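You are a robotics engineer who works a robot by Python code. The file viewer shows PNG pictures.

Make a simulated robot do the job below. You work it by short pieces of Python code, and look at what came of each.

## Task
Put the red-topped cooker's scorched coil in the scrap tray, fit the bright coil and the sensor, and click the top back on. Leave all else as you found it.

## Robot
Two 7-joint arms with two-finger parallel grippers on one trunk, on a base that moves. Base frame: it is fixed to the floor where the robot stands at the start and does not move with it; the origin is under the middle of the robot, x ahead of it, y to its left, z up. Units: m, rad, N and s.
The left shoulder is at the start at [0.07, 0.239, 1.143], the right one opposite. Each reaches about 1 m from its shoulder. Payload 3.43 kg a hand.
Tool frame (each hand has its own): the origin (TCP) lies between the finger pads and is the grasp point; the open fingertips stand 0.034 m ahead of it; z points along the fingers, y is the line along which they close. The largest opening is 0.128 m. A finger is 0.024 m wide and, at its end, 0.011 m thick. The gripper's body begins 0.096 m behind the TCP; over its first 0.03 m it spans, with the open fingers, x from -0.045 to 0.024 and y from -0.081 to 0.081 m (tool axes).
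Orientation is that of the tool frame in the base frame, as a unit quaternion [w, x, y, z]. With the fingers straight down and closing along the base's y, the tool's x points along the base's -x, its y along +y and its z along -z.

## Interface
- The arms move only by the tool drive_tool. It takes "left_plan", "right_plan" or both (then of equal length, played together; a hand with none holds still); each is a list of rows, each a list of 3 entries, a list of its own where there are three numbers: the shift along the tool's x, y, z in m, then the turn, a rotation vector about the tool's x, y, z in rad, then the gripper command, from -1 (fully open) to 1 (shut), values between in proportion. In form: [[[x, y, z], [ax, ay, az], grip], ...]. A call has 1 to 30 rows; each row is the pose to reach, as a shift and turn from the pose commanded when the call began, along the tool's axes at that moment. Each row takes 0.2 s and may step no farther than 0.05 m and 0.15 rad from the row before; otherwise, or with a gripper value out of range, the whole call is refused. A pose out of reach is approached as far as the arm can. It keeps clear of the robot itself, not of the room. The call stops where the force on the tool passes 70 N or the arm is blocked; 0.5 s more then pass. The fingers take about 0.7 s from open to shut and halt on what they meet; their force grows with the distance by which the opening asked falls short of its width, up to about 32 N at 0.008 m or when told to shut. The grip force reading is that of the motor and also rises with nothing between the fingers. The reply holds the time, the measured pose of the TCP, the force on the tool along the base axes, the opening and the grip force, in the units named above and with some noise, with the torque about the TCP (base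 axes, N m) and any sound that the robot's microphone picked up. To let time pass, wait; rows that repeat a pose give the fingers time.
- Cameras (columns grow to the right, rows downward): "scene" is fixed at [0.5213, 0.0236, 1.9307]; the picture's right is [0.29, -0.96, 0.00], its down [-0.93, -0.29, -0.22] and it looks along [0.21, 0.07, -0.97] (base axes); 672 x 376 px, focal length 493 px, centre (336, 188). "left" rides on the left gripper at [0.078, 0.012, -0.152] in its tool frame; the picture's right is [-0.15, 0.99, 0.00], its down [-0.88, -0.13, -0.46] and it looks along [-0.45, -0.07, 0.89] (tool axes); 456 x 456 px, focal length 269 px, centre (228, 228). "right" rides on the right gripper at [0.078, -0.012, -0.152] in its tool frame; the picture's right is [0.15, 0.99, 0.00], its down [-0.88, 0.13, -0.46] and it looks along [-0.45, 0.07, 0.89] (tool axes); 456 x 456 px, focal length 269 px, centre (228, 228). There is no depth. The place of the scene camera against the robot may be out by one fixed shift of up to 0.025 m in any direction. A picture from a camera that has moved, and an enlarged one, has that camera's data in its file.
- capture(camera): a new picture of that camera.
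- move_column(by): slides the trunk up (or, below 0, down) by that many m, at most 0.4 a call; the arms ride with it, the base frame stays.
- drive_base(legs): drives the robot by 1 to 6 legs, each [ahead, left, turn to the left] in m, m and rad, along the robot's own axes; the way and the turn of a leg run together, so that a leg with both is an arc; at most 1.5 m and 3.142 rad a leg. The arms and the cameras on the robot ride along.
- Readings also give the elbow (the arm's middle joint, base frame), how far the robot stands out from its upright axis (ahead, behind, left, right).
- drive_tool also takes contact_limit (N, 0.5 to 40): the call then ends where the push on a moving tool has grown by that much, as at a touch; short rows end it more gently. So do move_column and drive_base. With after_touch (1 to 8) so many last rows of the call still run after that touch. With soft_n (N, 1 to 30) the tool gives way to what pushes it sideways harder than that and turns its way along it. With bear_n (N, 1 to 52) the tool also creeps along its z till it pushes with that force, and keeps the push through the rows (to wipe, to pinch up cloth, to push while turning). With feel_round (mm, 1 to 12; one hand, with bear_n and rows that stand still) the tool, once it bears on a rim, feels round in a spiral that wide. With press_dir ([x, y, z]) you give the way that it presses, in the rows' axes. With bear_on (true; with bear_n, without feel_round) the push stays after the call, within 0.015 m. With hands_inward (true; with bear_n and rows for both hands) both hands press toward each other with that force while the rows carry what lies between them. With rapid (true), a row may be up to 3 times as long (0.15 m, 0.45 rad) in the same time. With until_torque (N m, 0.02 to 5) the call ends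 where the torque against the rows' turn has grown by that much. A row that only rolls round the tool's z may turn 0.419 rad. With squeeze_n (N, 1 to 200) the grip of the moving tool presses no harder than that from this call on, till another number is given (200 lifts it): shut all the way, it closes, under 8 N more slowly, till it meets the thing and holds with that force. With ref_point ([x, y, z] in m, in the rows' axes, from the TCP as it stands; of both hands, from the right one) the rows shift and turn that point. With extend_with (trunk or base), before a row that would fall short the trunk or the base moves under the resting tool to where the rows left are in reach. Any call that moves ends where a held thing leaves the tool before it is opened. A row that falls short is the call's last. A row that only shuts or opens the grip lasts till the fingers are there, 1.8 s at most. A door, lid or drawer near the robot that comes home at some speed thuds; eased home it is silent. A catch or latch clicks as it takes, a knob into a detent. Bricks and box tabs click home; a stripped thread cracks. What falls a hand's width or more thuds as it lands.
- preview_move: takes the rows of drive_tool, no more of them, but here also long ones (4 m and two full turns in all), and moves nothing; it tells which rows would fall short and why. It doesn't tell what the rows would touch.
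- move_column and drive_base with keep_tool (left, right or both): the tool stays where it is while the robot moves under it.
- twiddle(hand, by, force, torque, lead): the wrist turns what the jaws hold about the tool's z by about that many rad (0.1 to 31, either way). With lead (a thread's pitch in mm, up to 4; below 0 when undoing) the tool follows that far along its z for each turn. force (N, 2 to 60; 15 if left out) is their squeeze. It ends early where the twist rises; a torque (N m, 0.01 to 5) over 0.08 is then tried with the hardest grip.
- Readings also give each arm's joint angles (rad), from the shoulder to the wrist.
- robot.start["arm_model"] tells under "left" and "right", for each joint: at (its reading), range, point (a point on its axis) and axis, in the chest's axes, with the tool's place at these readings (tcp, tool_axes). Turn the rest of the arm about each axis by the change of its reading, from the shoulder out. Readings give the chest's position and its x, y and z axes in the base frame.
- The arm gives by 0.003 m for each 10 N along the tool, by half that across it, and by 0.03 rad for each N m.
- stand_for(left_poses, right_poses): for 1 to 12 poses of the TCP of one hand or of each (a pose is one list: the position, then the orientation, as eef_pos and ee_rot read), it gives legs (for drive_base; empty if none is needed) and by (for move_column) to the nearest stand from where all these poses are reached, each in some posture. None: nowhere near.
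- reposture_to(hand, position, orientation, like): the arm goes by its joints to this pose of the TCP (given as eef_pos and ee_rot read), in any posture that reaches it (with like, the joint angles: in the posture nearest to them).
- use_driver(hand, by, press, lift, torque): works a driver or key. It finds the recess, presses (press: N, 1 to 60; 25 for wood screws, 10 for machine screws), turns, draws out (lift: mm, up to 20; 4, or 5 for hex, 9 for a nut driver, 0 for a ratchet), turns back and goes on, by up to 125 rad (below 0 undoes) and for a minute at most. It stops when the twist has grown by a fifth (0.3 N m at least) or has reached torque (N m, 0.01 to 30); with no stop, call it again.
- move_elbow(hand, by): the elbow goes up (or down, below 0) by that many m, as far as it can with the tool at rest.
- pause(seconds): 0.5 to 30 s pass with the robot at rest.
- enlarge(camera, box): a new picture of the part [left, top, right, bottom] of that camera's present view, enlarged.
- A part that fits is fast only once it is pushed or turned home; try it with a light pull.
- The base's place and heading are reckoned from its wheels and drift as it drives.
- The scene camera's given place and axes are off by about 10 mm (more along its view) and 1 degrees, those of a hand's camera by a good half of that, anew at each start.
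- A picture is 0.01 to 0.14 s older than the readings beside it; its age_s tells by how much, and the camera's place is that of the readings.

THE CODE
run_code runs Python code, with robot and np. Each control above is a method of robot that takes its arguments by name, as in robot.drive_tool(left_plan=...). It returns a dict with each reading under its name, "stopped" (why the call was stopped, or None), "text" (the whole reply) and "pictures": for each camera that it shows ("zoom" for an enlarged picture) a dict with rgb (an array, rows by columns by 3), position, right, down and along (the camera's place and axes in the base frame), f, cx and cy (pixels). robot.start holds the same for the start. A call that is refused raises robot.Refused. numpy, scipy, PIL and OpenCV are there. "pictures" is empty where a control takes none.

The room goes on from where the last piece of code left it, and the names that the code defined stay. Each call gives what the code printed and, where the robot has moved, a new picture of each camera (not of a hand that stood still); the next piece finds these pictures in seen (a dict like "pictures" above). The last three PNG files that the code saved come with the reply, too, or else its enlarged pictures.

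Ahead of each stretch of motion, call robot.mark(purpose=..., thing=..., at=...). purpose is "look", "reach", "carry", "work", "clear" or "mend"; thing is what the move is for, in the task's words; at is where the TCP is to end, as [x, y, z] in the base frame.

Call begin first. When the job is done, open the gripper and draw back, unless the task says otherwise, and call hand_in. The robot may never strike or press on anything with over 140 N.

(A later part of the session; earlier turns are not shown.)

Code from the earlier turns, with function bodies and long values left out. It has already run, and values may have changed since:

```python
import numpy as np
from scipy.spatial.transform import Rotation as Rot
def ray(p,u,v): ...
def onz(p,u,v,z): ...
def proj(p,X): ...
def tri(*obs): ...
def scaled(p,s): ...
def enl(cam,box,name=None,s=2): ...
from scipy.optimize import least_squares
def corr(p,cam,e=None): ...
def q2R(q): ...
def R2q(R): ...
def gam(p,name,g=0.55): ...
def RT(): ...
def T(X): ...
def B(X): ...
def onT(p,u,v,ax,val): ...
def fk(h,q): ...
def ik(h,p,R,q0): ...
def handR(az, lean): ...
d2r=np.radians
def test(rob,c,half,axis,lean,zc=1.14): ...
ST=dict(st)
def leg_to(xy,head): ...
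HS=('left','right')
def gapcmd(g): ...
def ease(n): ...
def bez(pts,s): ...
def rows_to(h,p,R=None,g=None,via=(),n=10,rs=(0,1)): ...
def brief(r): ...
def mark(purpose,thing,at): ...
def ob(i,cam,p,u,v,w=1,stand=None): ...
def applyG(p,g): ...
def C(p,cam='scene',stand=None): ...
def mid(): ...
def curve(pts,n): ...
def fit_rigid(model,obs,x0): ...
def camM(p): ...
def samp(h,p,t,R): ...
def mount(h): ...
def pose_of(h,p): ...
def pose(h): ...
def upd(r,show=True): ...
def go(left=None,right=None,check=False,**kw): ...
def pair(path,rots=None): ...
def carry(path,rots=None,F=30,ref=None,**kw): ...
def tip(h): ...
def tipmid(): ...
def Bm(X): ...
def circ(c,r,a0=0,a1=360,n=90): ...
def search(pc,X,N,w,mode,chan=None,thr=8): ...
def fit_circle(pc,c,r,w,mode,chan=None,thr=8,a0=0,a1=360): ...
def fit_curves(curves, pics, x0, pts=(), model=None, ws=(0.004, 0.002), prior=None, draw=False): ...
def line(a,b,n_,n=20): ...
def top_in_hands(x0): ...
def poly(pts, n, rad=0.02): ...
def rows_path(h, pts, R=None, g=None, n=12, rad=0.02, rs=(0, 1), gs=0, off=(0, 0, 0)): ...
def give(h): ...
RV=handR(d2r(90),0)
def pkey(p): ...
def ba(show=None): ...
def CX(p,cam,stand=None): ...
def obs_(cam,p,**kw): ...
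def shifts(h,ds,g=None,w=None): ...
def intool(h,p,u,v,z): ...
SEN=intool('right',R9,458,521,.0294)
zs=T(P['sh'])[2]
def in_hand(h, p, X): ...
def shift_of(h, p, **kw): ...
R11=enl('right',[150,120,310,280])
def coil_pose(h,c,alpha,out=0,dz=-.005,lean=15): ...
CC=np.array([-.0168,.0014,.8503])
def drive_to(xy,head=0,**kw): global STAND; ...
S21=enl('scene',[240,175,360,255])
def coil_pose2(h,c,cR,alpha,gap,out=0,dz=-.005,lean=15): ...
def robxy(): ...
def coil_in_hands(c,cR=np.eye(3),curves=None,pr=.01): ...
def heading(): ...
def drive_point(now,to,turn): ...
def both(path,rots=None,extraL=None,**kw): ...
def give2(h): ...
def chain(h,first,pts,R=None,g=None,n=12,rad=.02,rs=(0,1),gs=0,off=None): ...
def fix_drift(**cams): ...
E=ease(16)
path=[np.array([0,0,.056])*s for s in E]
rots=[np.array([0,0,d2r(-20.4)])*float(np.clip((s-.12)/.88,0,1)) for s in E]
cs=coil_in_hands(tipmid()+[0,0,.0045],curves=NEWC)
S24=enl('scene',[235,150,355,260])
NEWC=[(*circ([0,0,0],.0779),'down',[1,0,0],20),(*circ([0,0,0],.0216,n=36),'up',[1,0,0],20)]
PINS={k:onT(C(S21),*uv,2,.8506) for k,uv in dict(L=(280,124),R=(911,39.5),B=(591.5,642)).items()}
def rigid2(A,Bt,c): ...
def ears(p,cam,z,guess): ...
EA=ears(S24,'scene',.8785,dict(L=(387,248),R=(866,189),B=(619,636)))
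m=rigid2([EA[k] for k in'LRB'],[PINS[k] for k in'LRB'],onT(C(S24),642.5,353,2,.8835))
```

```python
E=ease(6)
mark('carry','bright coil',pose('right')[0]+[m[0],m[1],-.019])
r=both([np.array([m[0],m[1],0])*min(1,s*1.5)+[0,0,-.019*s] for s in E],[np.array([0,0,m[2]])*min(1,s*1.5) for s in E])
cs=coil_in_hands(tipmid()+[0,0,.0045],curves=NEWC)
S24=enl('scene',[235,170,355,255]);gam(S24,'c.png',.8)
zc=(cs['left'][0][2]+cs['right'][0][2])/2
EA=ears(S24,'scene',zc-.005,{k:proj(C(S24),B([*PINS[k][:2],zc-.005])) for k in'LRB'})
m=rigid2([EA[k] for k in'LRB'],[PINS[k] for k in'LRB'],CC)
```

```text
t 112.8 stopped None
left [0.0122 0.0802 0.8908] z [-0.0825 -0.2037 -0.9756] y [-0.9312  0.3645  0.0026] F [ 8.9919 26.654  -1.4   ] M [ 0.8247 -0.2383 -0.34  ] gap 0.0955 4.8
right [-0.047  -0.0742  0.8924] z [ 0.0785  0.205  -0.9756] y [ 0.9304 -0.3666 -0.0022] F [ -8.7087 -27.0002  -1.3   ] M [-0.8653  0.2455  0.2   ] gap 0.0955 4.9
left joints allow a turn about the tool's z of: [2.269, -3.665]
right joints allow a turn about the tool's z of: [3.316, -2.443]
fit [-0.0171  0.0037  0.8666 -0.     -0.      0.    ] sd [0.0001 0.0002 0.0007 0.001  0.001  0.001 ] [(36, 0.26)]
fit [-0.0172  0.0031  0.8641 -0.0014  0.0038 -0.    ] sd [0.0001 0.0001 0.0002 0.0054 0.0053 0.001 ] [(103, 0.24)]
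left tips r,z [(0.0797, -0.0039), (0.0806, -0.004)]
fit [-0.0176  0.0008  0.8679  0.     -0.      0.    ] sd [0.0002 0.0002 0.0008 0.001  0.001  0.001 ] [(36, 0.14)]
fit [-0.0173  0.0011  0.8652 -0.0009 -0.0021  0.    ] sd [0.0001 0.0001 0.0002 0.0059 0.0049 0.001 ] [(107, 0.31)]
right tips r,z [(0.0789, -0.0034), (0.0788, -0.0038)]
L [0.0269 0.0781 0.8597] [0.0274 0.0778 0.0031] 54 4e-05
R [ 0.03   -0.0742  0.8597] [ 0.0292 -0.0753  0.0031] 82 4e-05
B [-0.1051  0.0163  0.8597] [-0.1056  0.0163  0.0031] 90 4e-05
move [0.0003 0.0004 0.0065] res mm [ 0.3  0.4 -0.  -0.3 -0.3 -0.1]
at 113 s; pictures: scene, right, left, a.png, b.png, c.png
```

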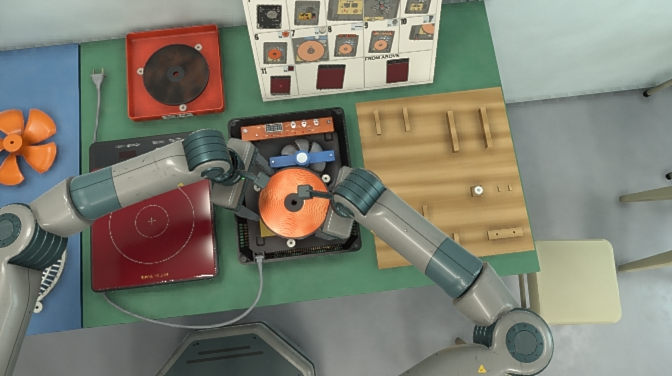

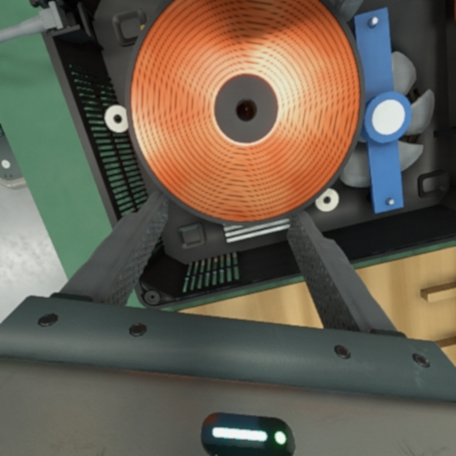

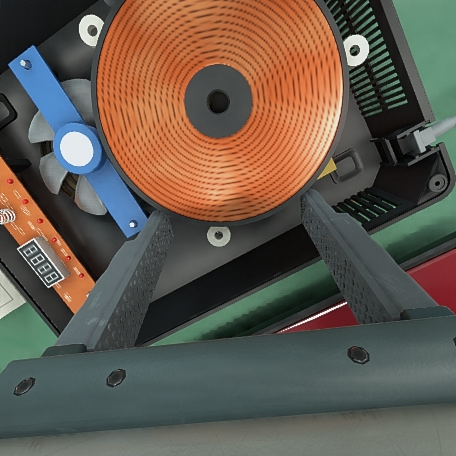

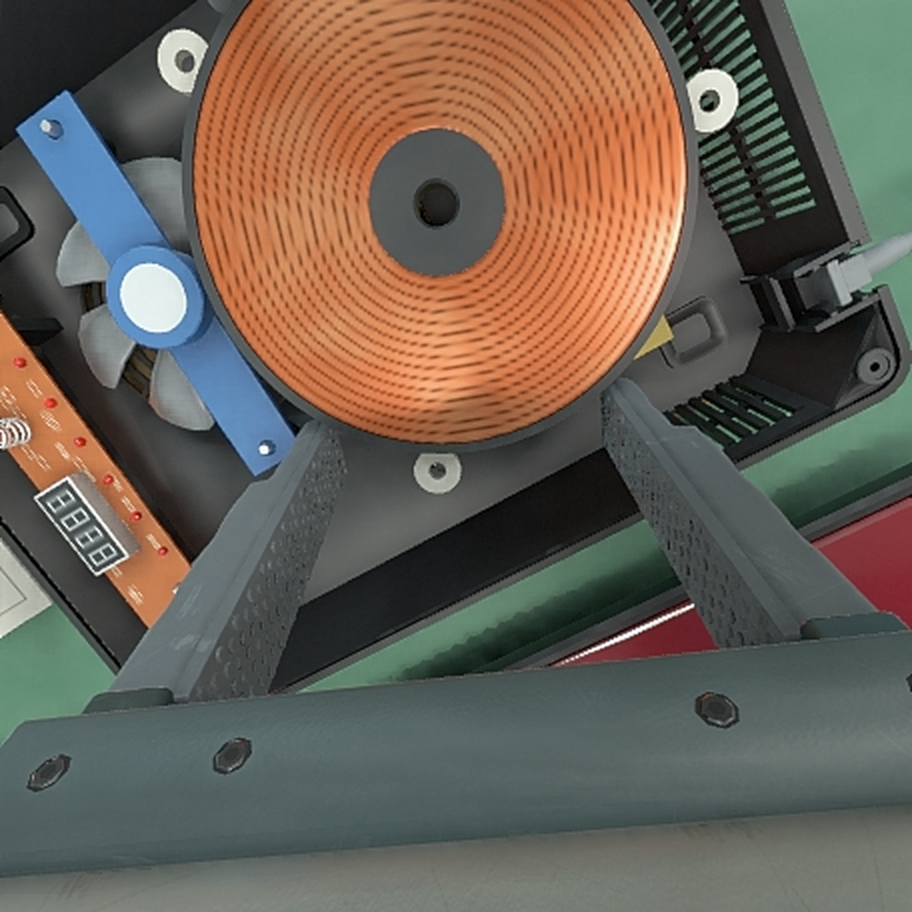

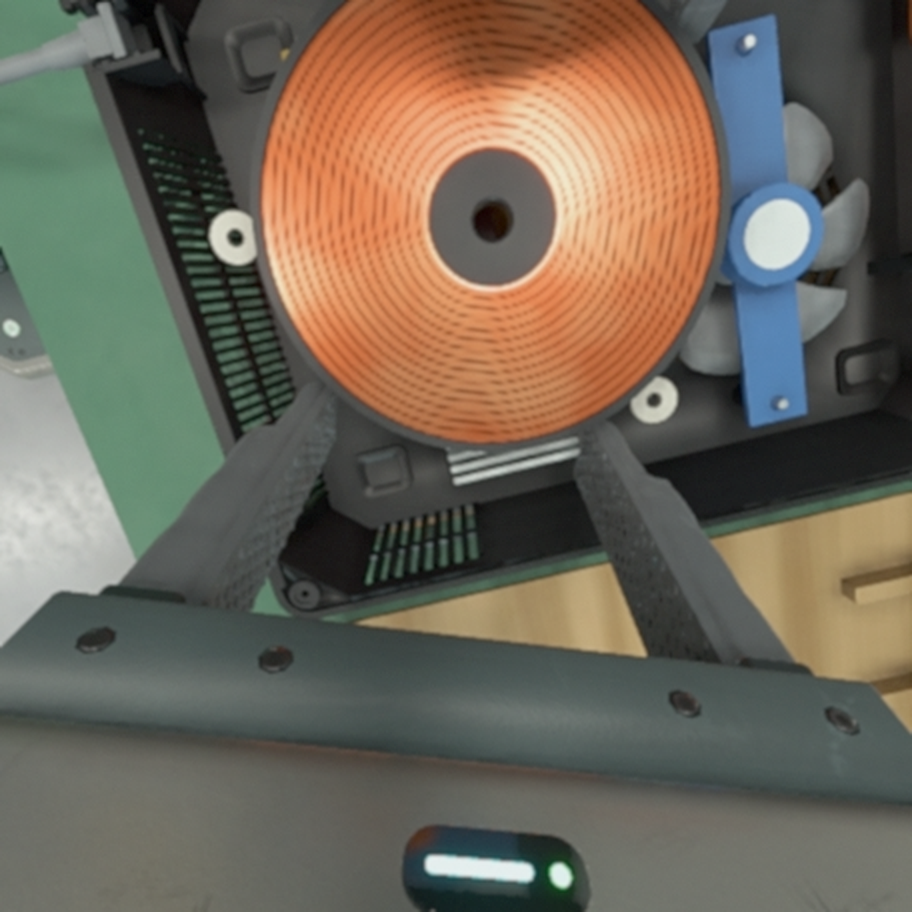

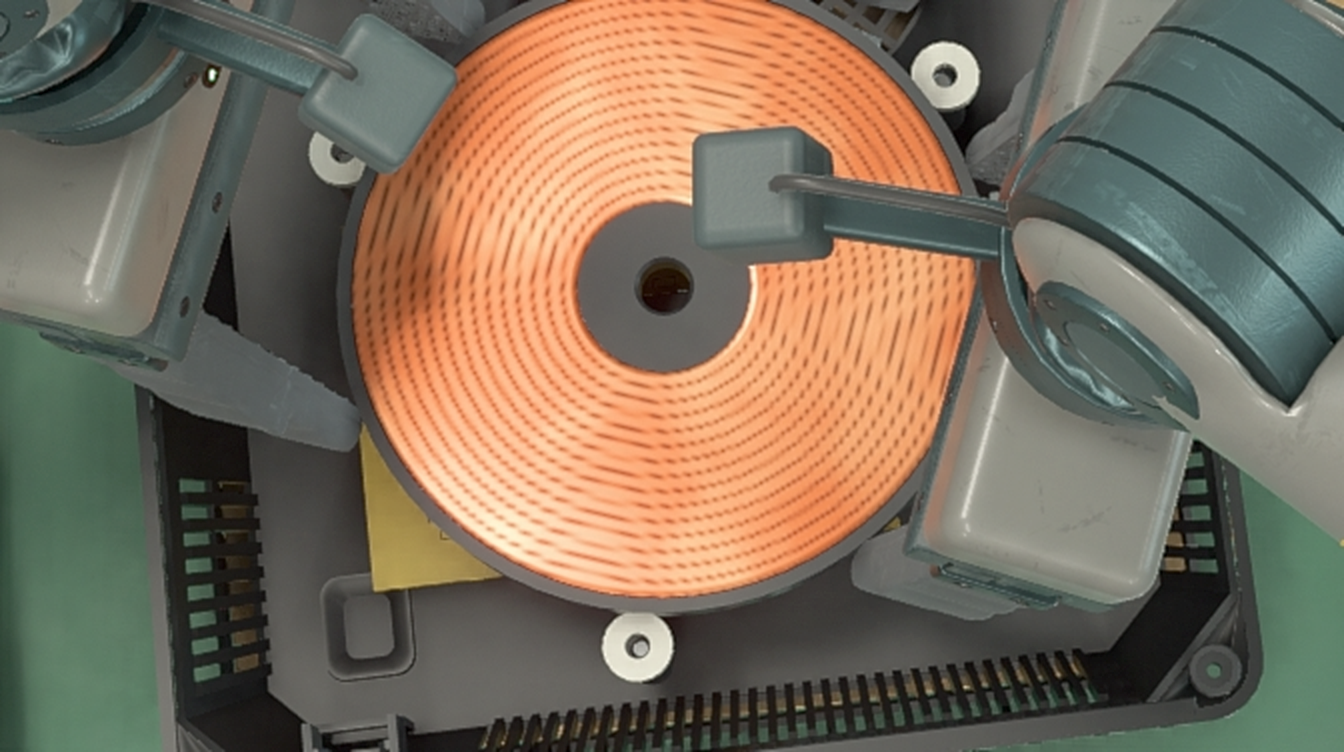

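```python
mark('carry','bright coil',pose('right')[0]+[m[0],m[1],-.0085])
r=both([[m[0],m[1],-z] for z in(.001,.003,.005,.007,.0085)],[np.array([0,0,m[2]])]*5)
cs=coil_in_hands(tipmid()+[0,0,.0045],curves=NEWC)
S24=enl('scene',[235,170,355,255]);gam(S24,'c.png',.8)
```

```text
t 114.3 stopped None
left [0.0132 0.0805 0.8806] z [-0.0783 -0.2073 -0.9751] y [-0.9356  0.3529  0.0001] F [ 9.0358 24.5521 -0.9   ] M [ 0.7914 -0.1904 -0.2   ] gap 0.0956 5.4
right [-0.0448 -0.0741  0.8827] z [ 0.08    0.2108 -0.9742] y [ 0.9354 -0.3536  0.0003] F [ -9.4793 -23.5861  -0.2   ] M [-0.825   0.1398  0.15  ] gap 0.0955 5.4
left joints allow a turn about the tool's z of: [2.269, -3.665]
right joints allow a turn about the tool's z of: [3.316, -2.443]
fit [-0.0151  0.0036  0.8569 -0.     -0.      0.    ] sd [0.0001 0.0002 0.0007 0.001  0.001  0.001 ] [(36, 0.19)]
fit [-0.0152  0.0029  0.8542 -0.0055  0.003  -0.    ] sd [0.0001 0.0001 0.0002 0.0057 0.0053 0.001 ] [(103, 0.25)]
left tips r,z [(0.0797, -0.0039), (0.0806, -0.004)]
fit [-0.0163  0.0014  0.858   0.     -0.      0.    ] sd [0.0002 0.0002 0.0008 0.001  0.001  0.001 ] [(36, 0.09)]
fit [-0.016   0.0018  0.8553 -0.0031 -0.0037  0.    ] sd [0.0001 0.0001 0.0002 0.006  0.005  0.001 ] [(108, 0.32)]
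right tips r,z [(0.0789, -0.0032), (0.0788, -0.0036)]
at 114 s; pictures: scene, right, left, a.png, b.png, c.png
```

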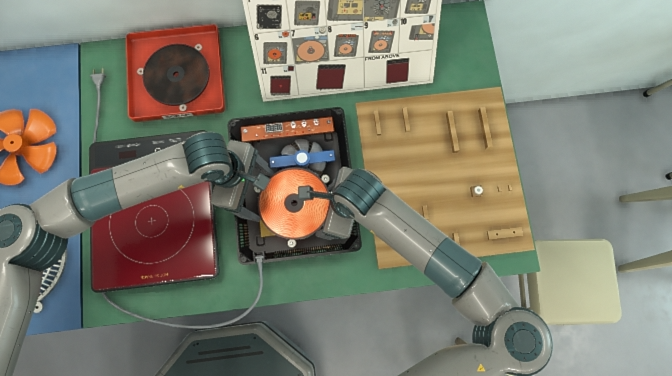

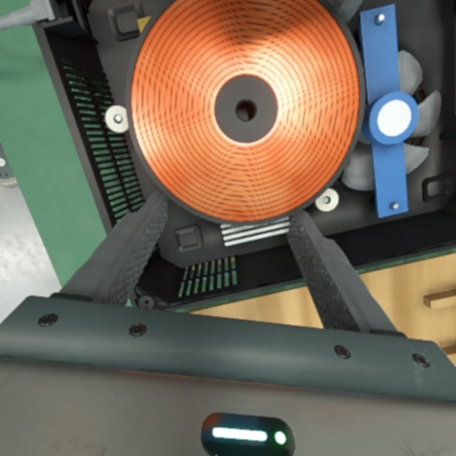

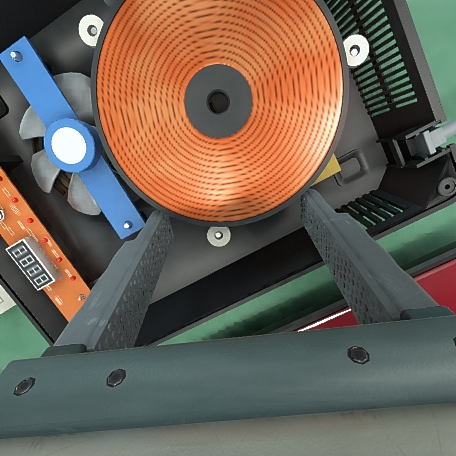

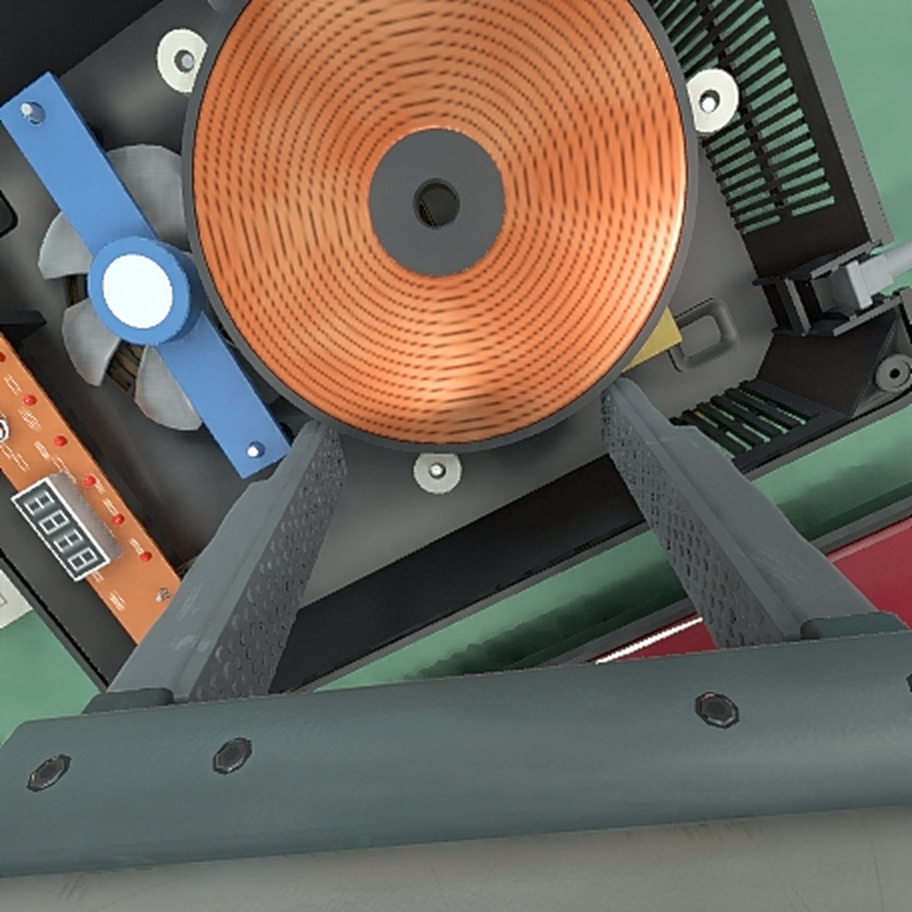

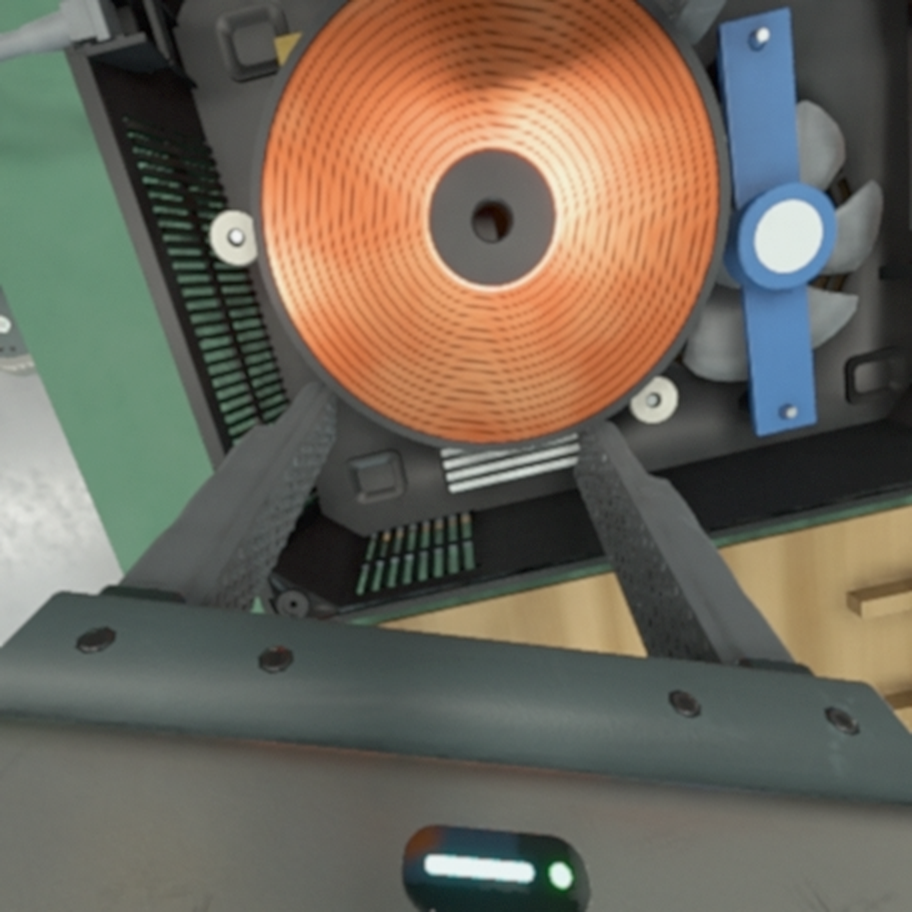

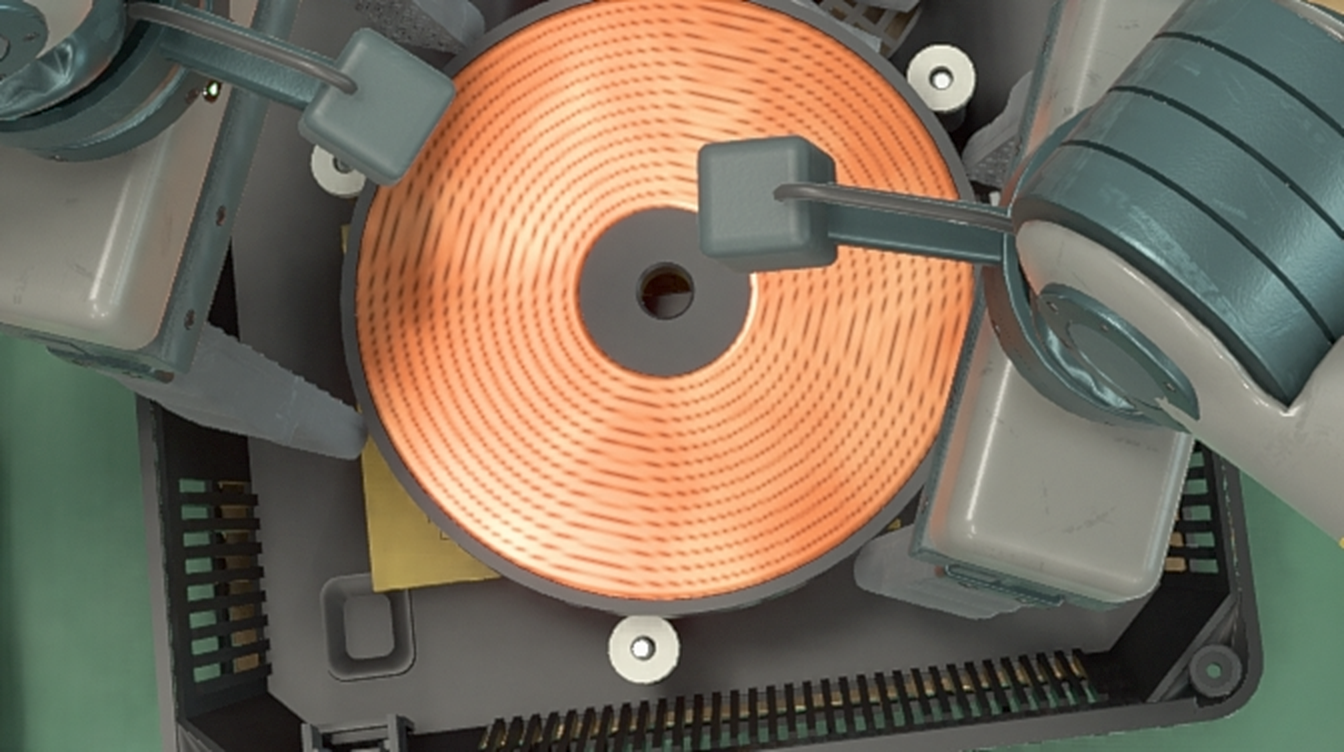

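```python
mark('work','bright coil',pose('right')[0]+[0,0,-.006])
r=both([[0,0,-z] for z in(.002,.004,.006,.0075,.0085)])
cs=coil_in_hands(tipmid()+[0,0,.0045],curves=NEWC)
S24=enl('scene',[235,170,355,255]);gam(S24,'c.png',.8)
```

```text
t 115.5 stopped None
left [0.0121 0.0791 0.8758] z [-0.08   -0.208  -0.9748] y [-0.9351  0.3544  0.0011] F [ 9.0987 25.1814  2.8   ] M [ 0.8112 -0.024  -0.19  ] gap 0.0956 5.1
right [-0.0463 -0.0745  0.8767] z [ 0.0806  0.2109 -0.9742] y [ 0.9345 -0.3559  0.0003] F [ -7.1731 -26.264    4.1   ] M [-0.6683  0.2449  0.12  ] gap 0.0957 4.7
left joints allow a turn about the tool's z of: [2.269, -3.665]
right joints allow a turn about the tool's z of: [3.316, -2.443]
fit [-0.0164  0.0023  0.8526 -0.     -0.     -0.    ] sd [0.0001 0.0002 0.0007 0.001  0.001  0.001 ] [(36, 0.29)]
fit [-0.0165  0.0016  0.8498 -0.0093  0.0056 -0.    ] sd [0.0002 0.0001 0.0002 0.0062 0.0055 0.001 ] [(103, 0.25)]
left tips r,z [(0.0797, -0.0039), (0.0806, -0.004)]
fit [-0.0175  0.001   0.8514  0.     -0.      0.    ] sd [0.0002 0.0002 0.0008 0.001  0.001  0.001 ] [(36, 0.13)]
fit [-0.0173  0.0013  0.849  -0.0055 -0.0024  0.    ] sd [0.0001 0.0001 0.0002 0.0062 0.0049 0.001 ] [(108, 0.33)]
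right tips r,z [(0.079, -0.003), (0.0788, -0.0034)]
at 115 s; pictures: scene, right, left, a.png, b.png, c.png
```

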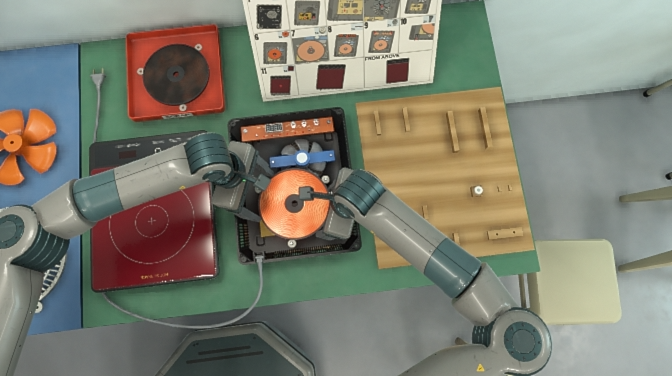

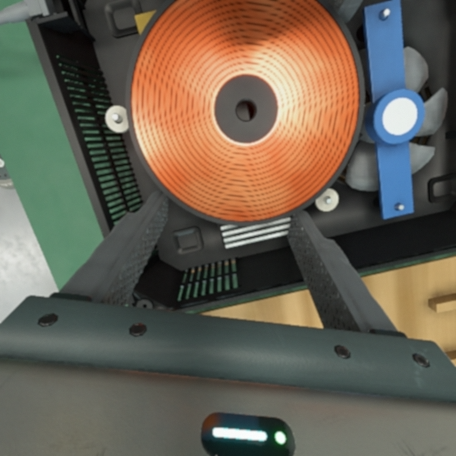

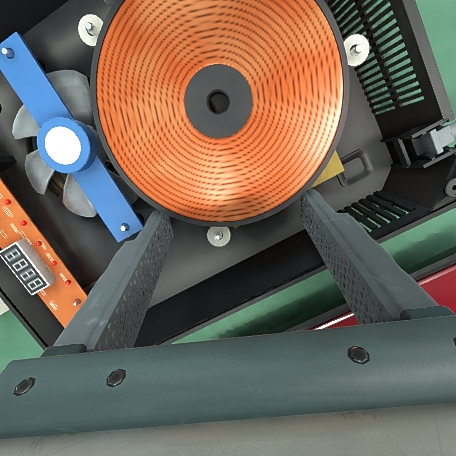

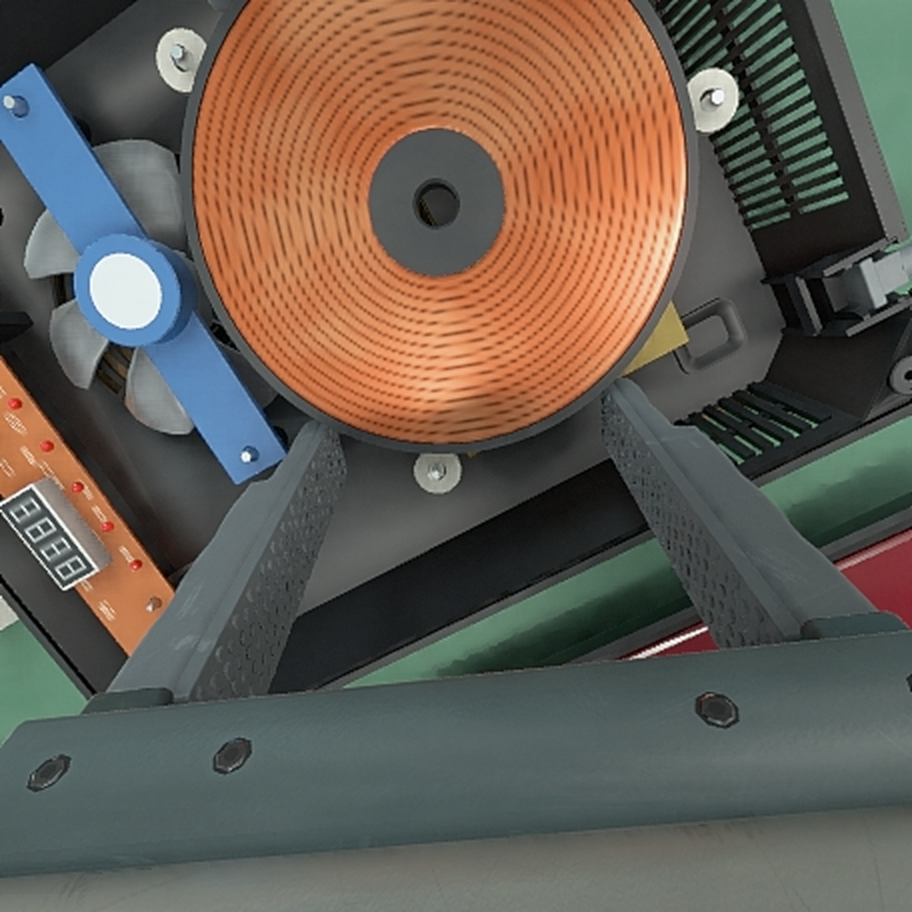

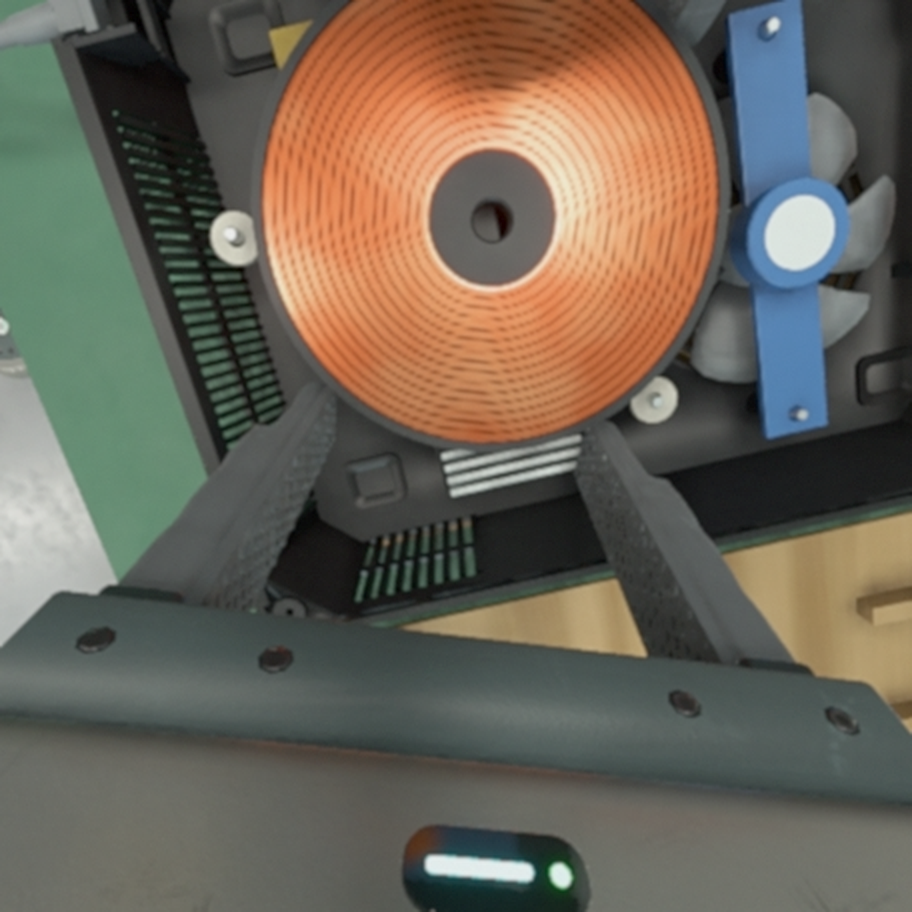

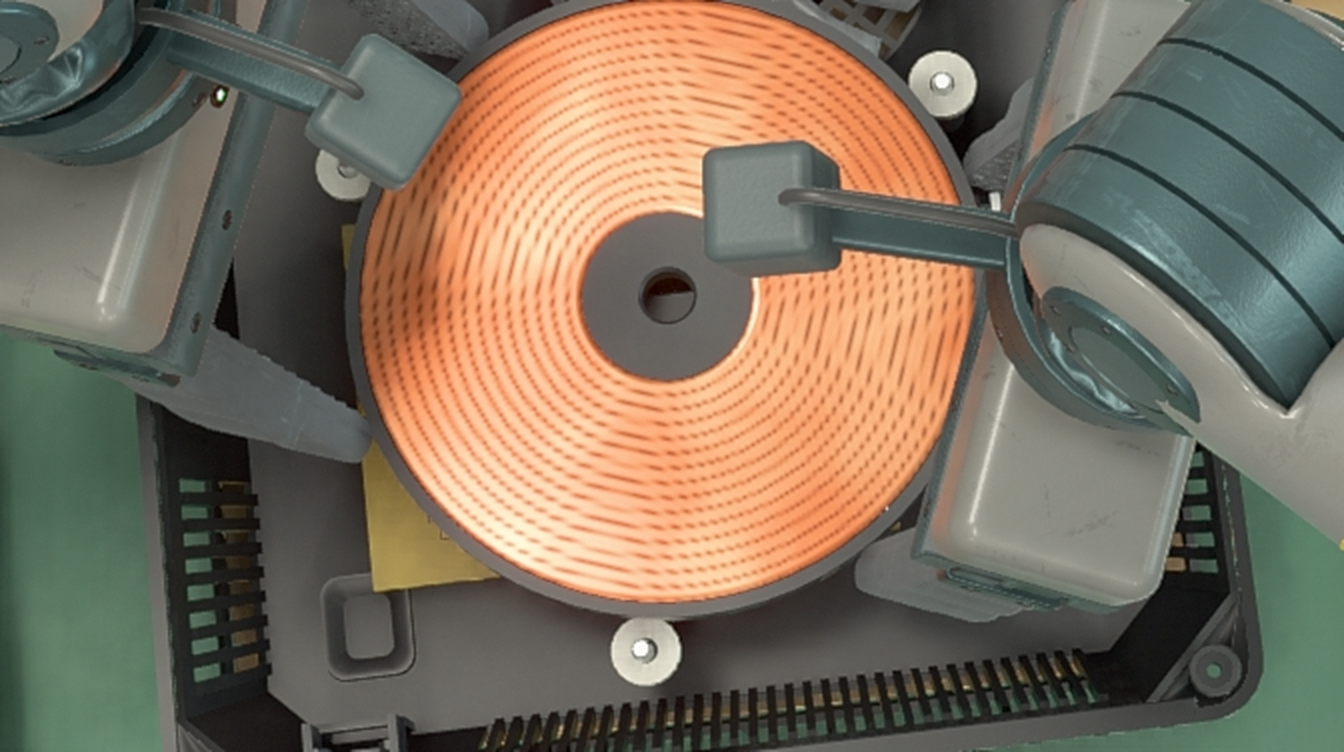

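```python
u=np.array([np.cos(d2r(69)),np.sin(d2r(69)),0]);pL,pR=pose('left')[0],pose('right')[0]
RL=handR(d2r(-90),d2r(17));RR=handR(d2r(90),d2r(17))
tgt=np.array([-.0287,-.4252,.875])
pl=chain('left',[u*.007+[0,0,.0015],u*.015+[0,0,.0025],u*.017+[0,0,.005]],[pL+u*.007+[0,0,.06],[.01,.48,.935],[.01,.50,.89]],RL,-1,n=14,rad=.04,rs=(.12,1),gs=.2)
pr=chain('right',[-u*.007+[0,0,.0015],-u*.015+[0,0,.0025],-u*.017+[0,0,.005]],[pR-u*.007+[0,0,.06],tgt+[0,.015,.06],tgt],RV,gapcmd(.036),n=14,rad=.04,rs=(.14,1),gs=.2)
pv=robot.preview_move(left_plan=pl,right_plan=pr)['text'];print(pv)
if 'every row' in pv:
    mark('clear','bright coil',pR-u*.006)
    r=go(pl[:2],pr[:2])
    pL,pR=pose('left')[0],pose('right')[0]
    pl=rows_path('left',[pL+u*.003+[0,0,.06],[.01,.48,.935],[.01,.50,.89]],RL,-1,n=15,rad=.04,rs=(.12,1),gs=.2)
    pr=rows_path('right',[pR-u*.003+[0,0,.06],tgt+[0,.015,.06],tgt],RV,gapcmd(.036),n=15,rad=.04,rs=(.14,1),gs=.2)
    if max(np.linalg.norm(ST[h+'_wrist_force']) for h in HS)<2.5:
        mark('reach','sensor',tgt)
        r=go(pl,pr)
        R15=enl('right',[150,120,310,280]);gam(R15,'a.png',.8)
        R15b=enl('right',[0,0,456,456]);gam(R15b,'b.png',.8)
        S25=enl('scene',[240,155,360,255]);gam(S25,'c.png',.8)
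```

```text
every row is in reach
t 116.4 stopped None
left [0.0121 0.0823 0.8778] z [-0.0849 -0.2436 -0.9661] y [-0.9353  0.3539 -0.0071] F [-0.0188  0.4468  0.4   ] M [ 0.0101 -0.0264  0.01  ] gap 0.0942 0.1
right [-0.0489 -0.0794  0.8792] z [ 0.0915  0.2421 -0.9659] y [ 0.9354 -0.3536 -0.    ] F [-0.2611  0.8842 -0.1   ] M [-0.0173 -0.0142  0.02  ] gap 0.0937 0.1
left joints allow a turn about the tool's z of: [2.269, -3.665]
right joints allow a turn about the tool's z of: [3.491, -2.443]
t 120.2 stopped None
left [0.009  0.5019 0.8908] z [-0.0025 -0.2876 -0.9577] y [-1.      0.0017  0.0021] F [-0.4972  0.1133 -0.4   ] M [0.0387 0.0374 0.    ] gap 0.128 0.0
right [-0.0267 -0.424   0.8741] z [-0.0041  0.0017 -1.    ] y [ 1.      0.0003 -0.0041] F [-0.3965 -0.151  -0.8   ] M [0.0223 0.0009 0.    ] gap 0.0363 0.0
left joints allow a turn about the tool's z of: [2.443, -3.491]
right joints allow a turn about the tool's z of: [4.712, -1.222]
at 120 s; pictures: scene, right, left, a.png, b.png, c.png
```

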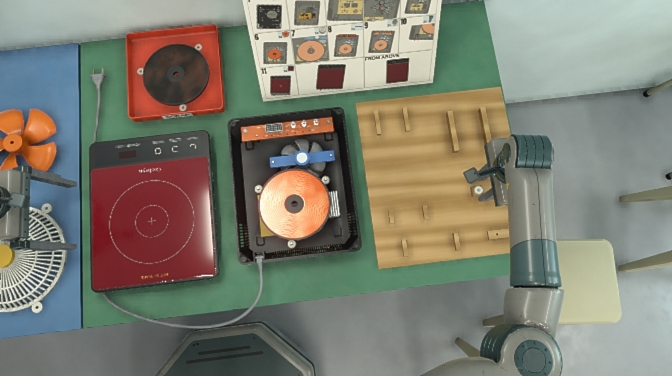

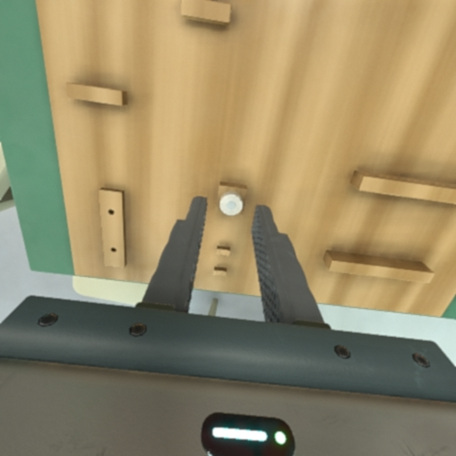

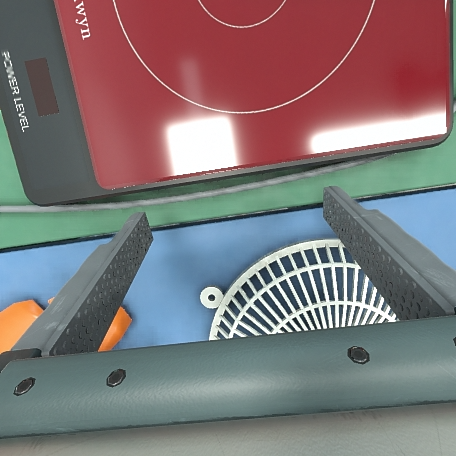

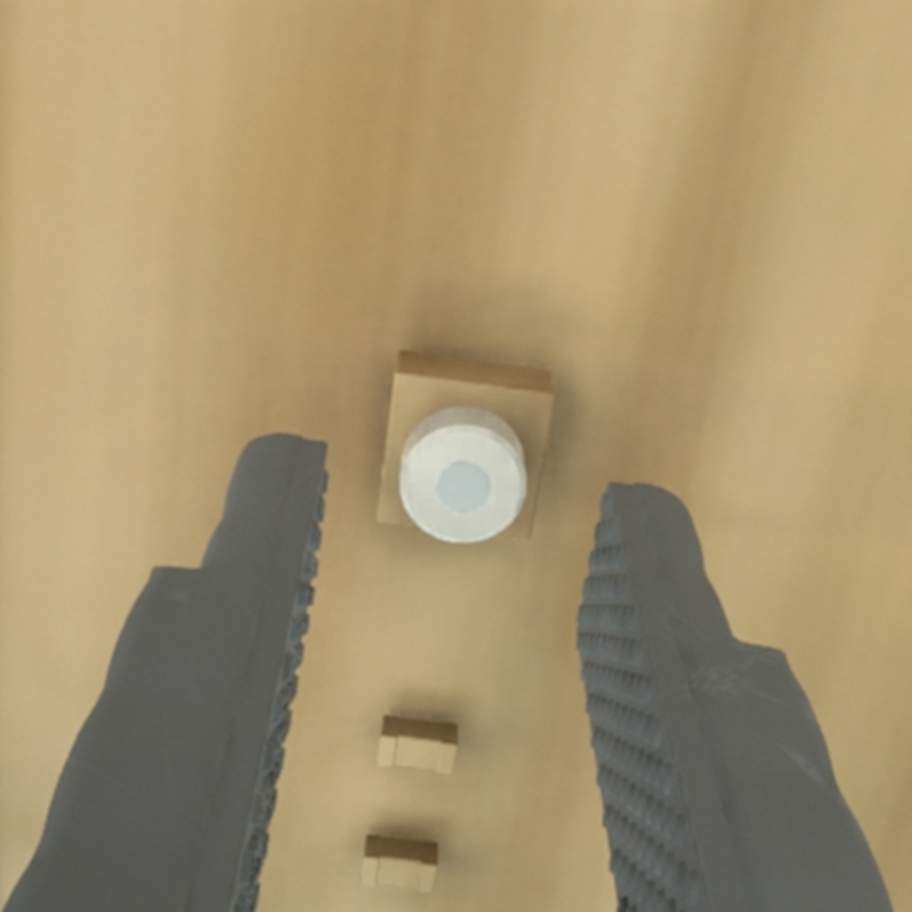

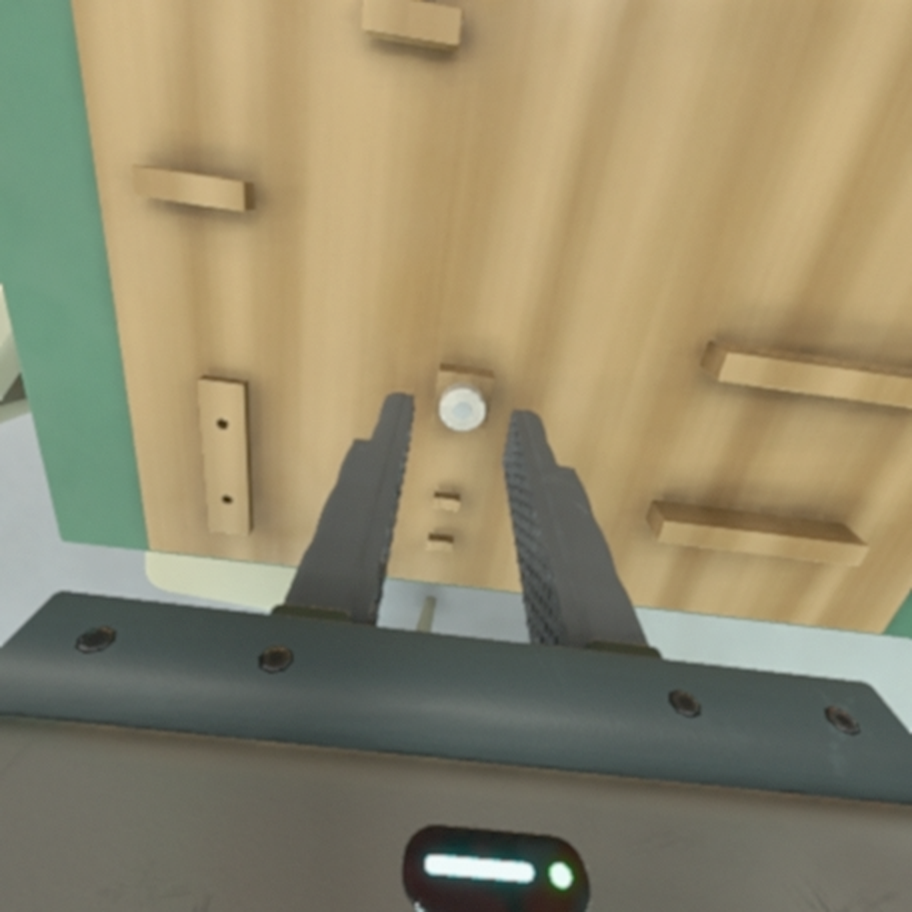

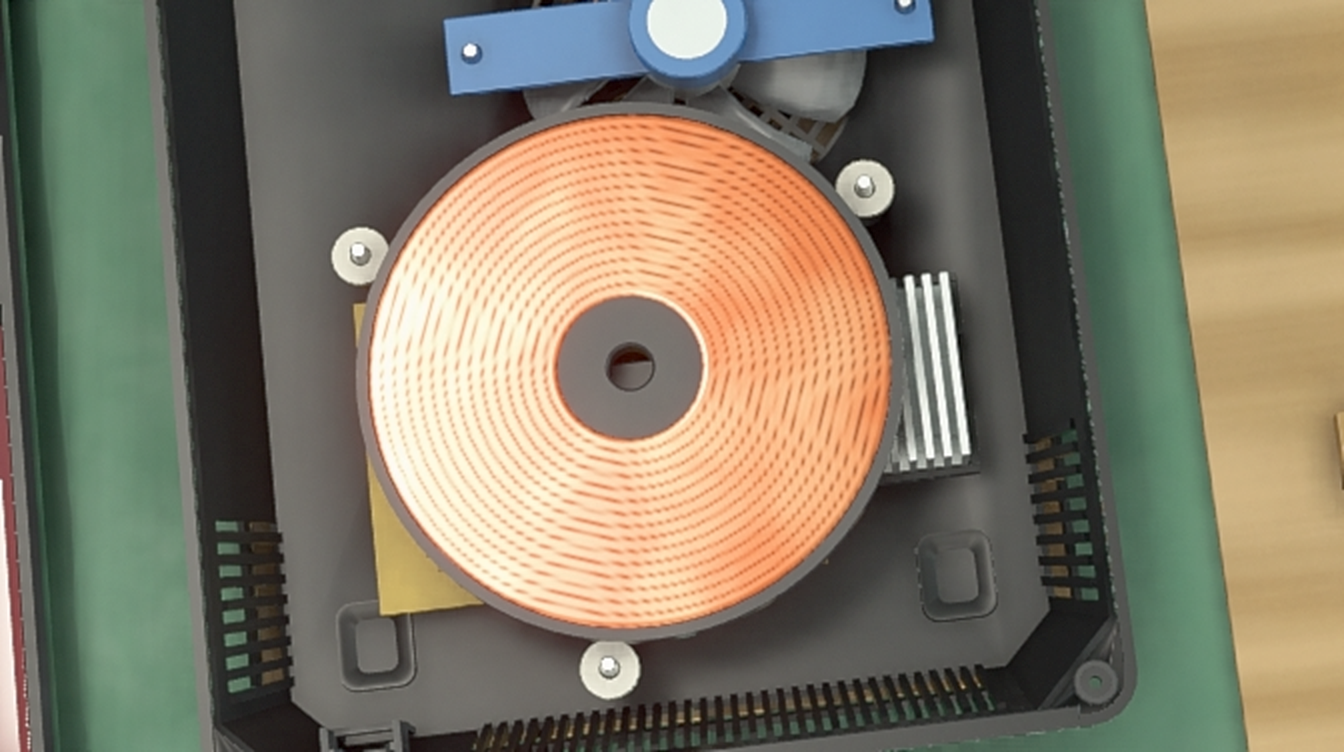

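```python
d=shift_of('right',R15b,sc=(222,424),sc2=(227.5,499),bc2=(146,549),b2=(191,187),h1=(438,370),h2=(494.5,378));print(d)
hole=np.array([-.0291,-.4248,zs])+d
for z in(.817,.819,.821): print(onT(C(R15,'right'),463,487,2,z+d[2])-hole)
S19=enl('scene',[450,165,530,215]);gam(S19,'b.png',.8)
print(fit_circle(C(R15,'right'),onT(C(R15,'right'),463,487,2,.819),.0095,.002,'down',[0,0,1],10,a0=170,a1=370))
t,R=pose_of('right',R11)
print(fit_circle(C(R11,'right'),t+R@SEN,.0095,.002,'down',[0,0,1],10,a0=200,a1=340))
```

```text
res [-0.01 -0.57 -0.73 -0.17  0.76 -0.08 -0.37  0.06  0.46  0.15  0.01  0.55]
[ 0.0035 -0.0005  0.0019]
[-0.0001 -0.001   0.0081]
[-0.0002 -0.0002  0.0101]
[-0.0004  0.0005  0.0121]
(array([-0.0258, -0.4259,  0.0094]), 90, 2.4316777238117537e-05)
(array([-0.0244, -0.426 ,  0.0088]), 90, 4.4719650349894086e-05)
at 120 s; pictures: b.png
```

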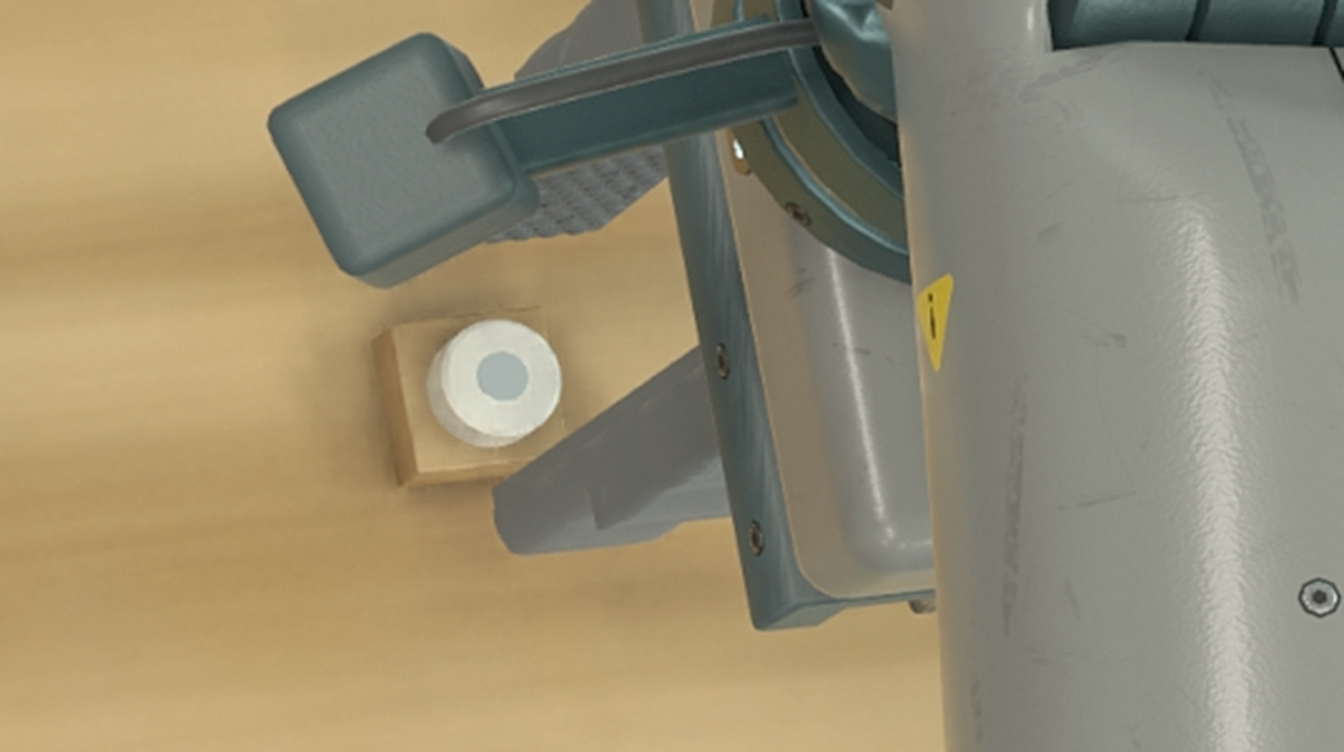

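```python
stop=onT(C(R15,'right'),463,487,2,.8195+d[2]);tgt=stop-RV@[-.0004,.0005,.0298];print(tgt)
mark('reach','sensor',tgt)
pr=rows_path('right',[tgt+[0,0,.01],tgt],RV,n=5);pr.append([pr[-1][0],pr[-1][1],1.])
r=go(None,pr,squeeze_n=25)
R16=enl('right',[150,120,310,280]);gam(R16,'a.png',.8)
if .015<ST['right_finger_gap']<.02:
    tgt=np.array([-.0175,.0013,.8505+.0374+.017]);pR=pose('right')[0]
    mark('carry','sensor',tgt)
    r=go(None,chain('right',[[0,0,.003],[0,0,.009],[0,0,.018]],[pR+[0,0,.08],tgt+[0,0,.025],tgt],RV,n=14,rad=.04,off=[0,0,0]))
    R17=enl('right',[150,120,310,280]);gam(R17,'b.png',.8)
    R17b=enl('right',[120,80,340,300]);gam(R17b,'c.png',.8)
```

```text
[-0.0264 -0.4249  0.8512]
t 123.2 stopped None
left [0.009  0.502  0.8908] z [-0.0022 -0.2875 -0.9578] y [-1.      0.0016  0.0019] F [-0.2643 -0.1007 -0.4   ] M [ 0.0529  0.0201 -0.01  ] gap 0.128 0.1
right [-0.0286 -0.4256  0.8505] z [ 0.0063 -0.0024 -1.    ] y [1.     0.0018 0.0063] F [0.5507 0.7394 0.7   ] M [ 0.0182 -0.0082  0.03  ] gap 0.0172 21.5
right joints allow a turn about the tool's z of: [4.712, -1.222]
t 127.1 stopped None
left [0.0089 0.5024 0.8907] z [-0.0021 -0.2881 -0.9576] y [-1.      0.0018  0.0016] F [-0.4059  0.0724 -0.1   ] M [0.0255 0.0324 0.03  ] gap 0.128 0.1
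right [-0.0158  0.0008  0.9045] z [ 0.0016 -0.0013 -1.    ] y [1.     0.0006 0.0016] F [0.428  0.4657 0.7   ] M [ 0.0041  0.0091 -0.01  ] gap 0.0172 22.2
right joints allow a turn about the tool's z of: [3.491, -2.443]
at 127 s; pictures: scene, right, a.png, b.png, c.png
```

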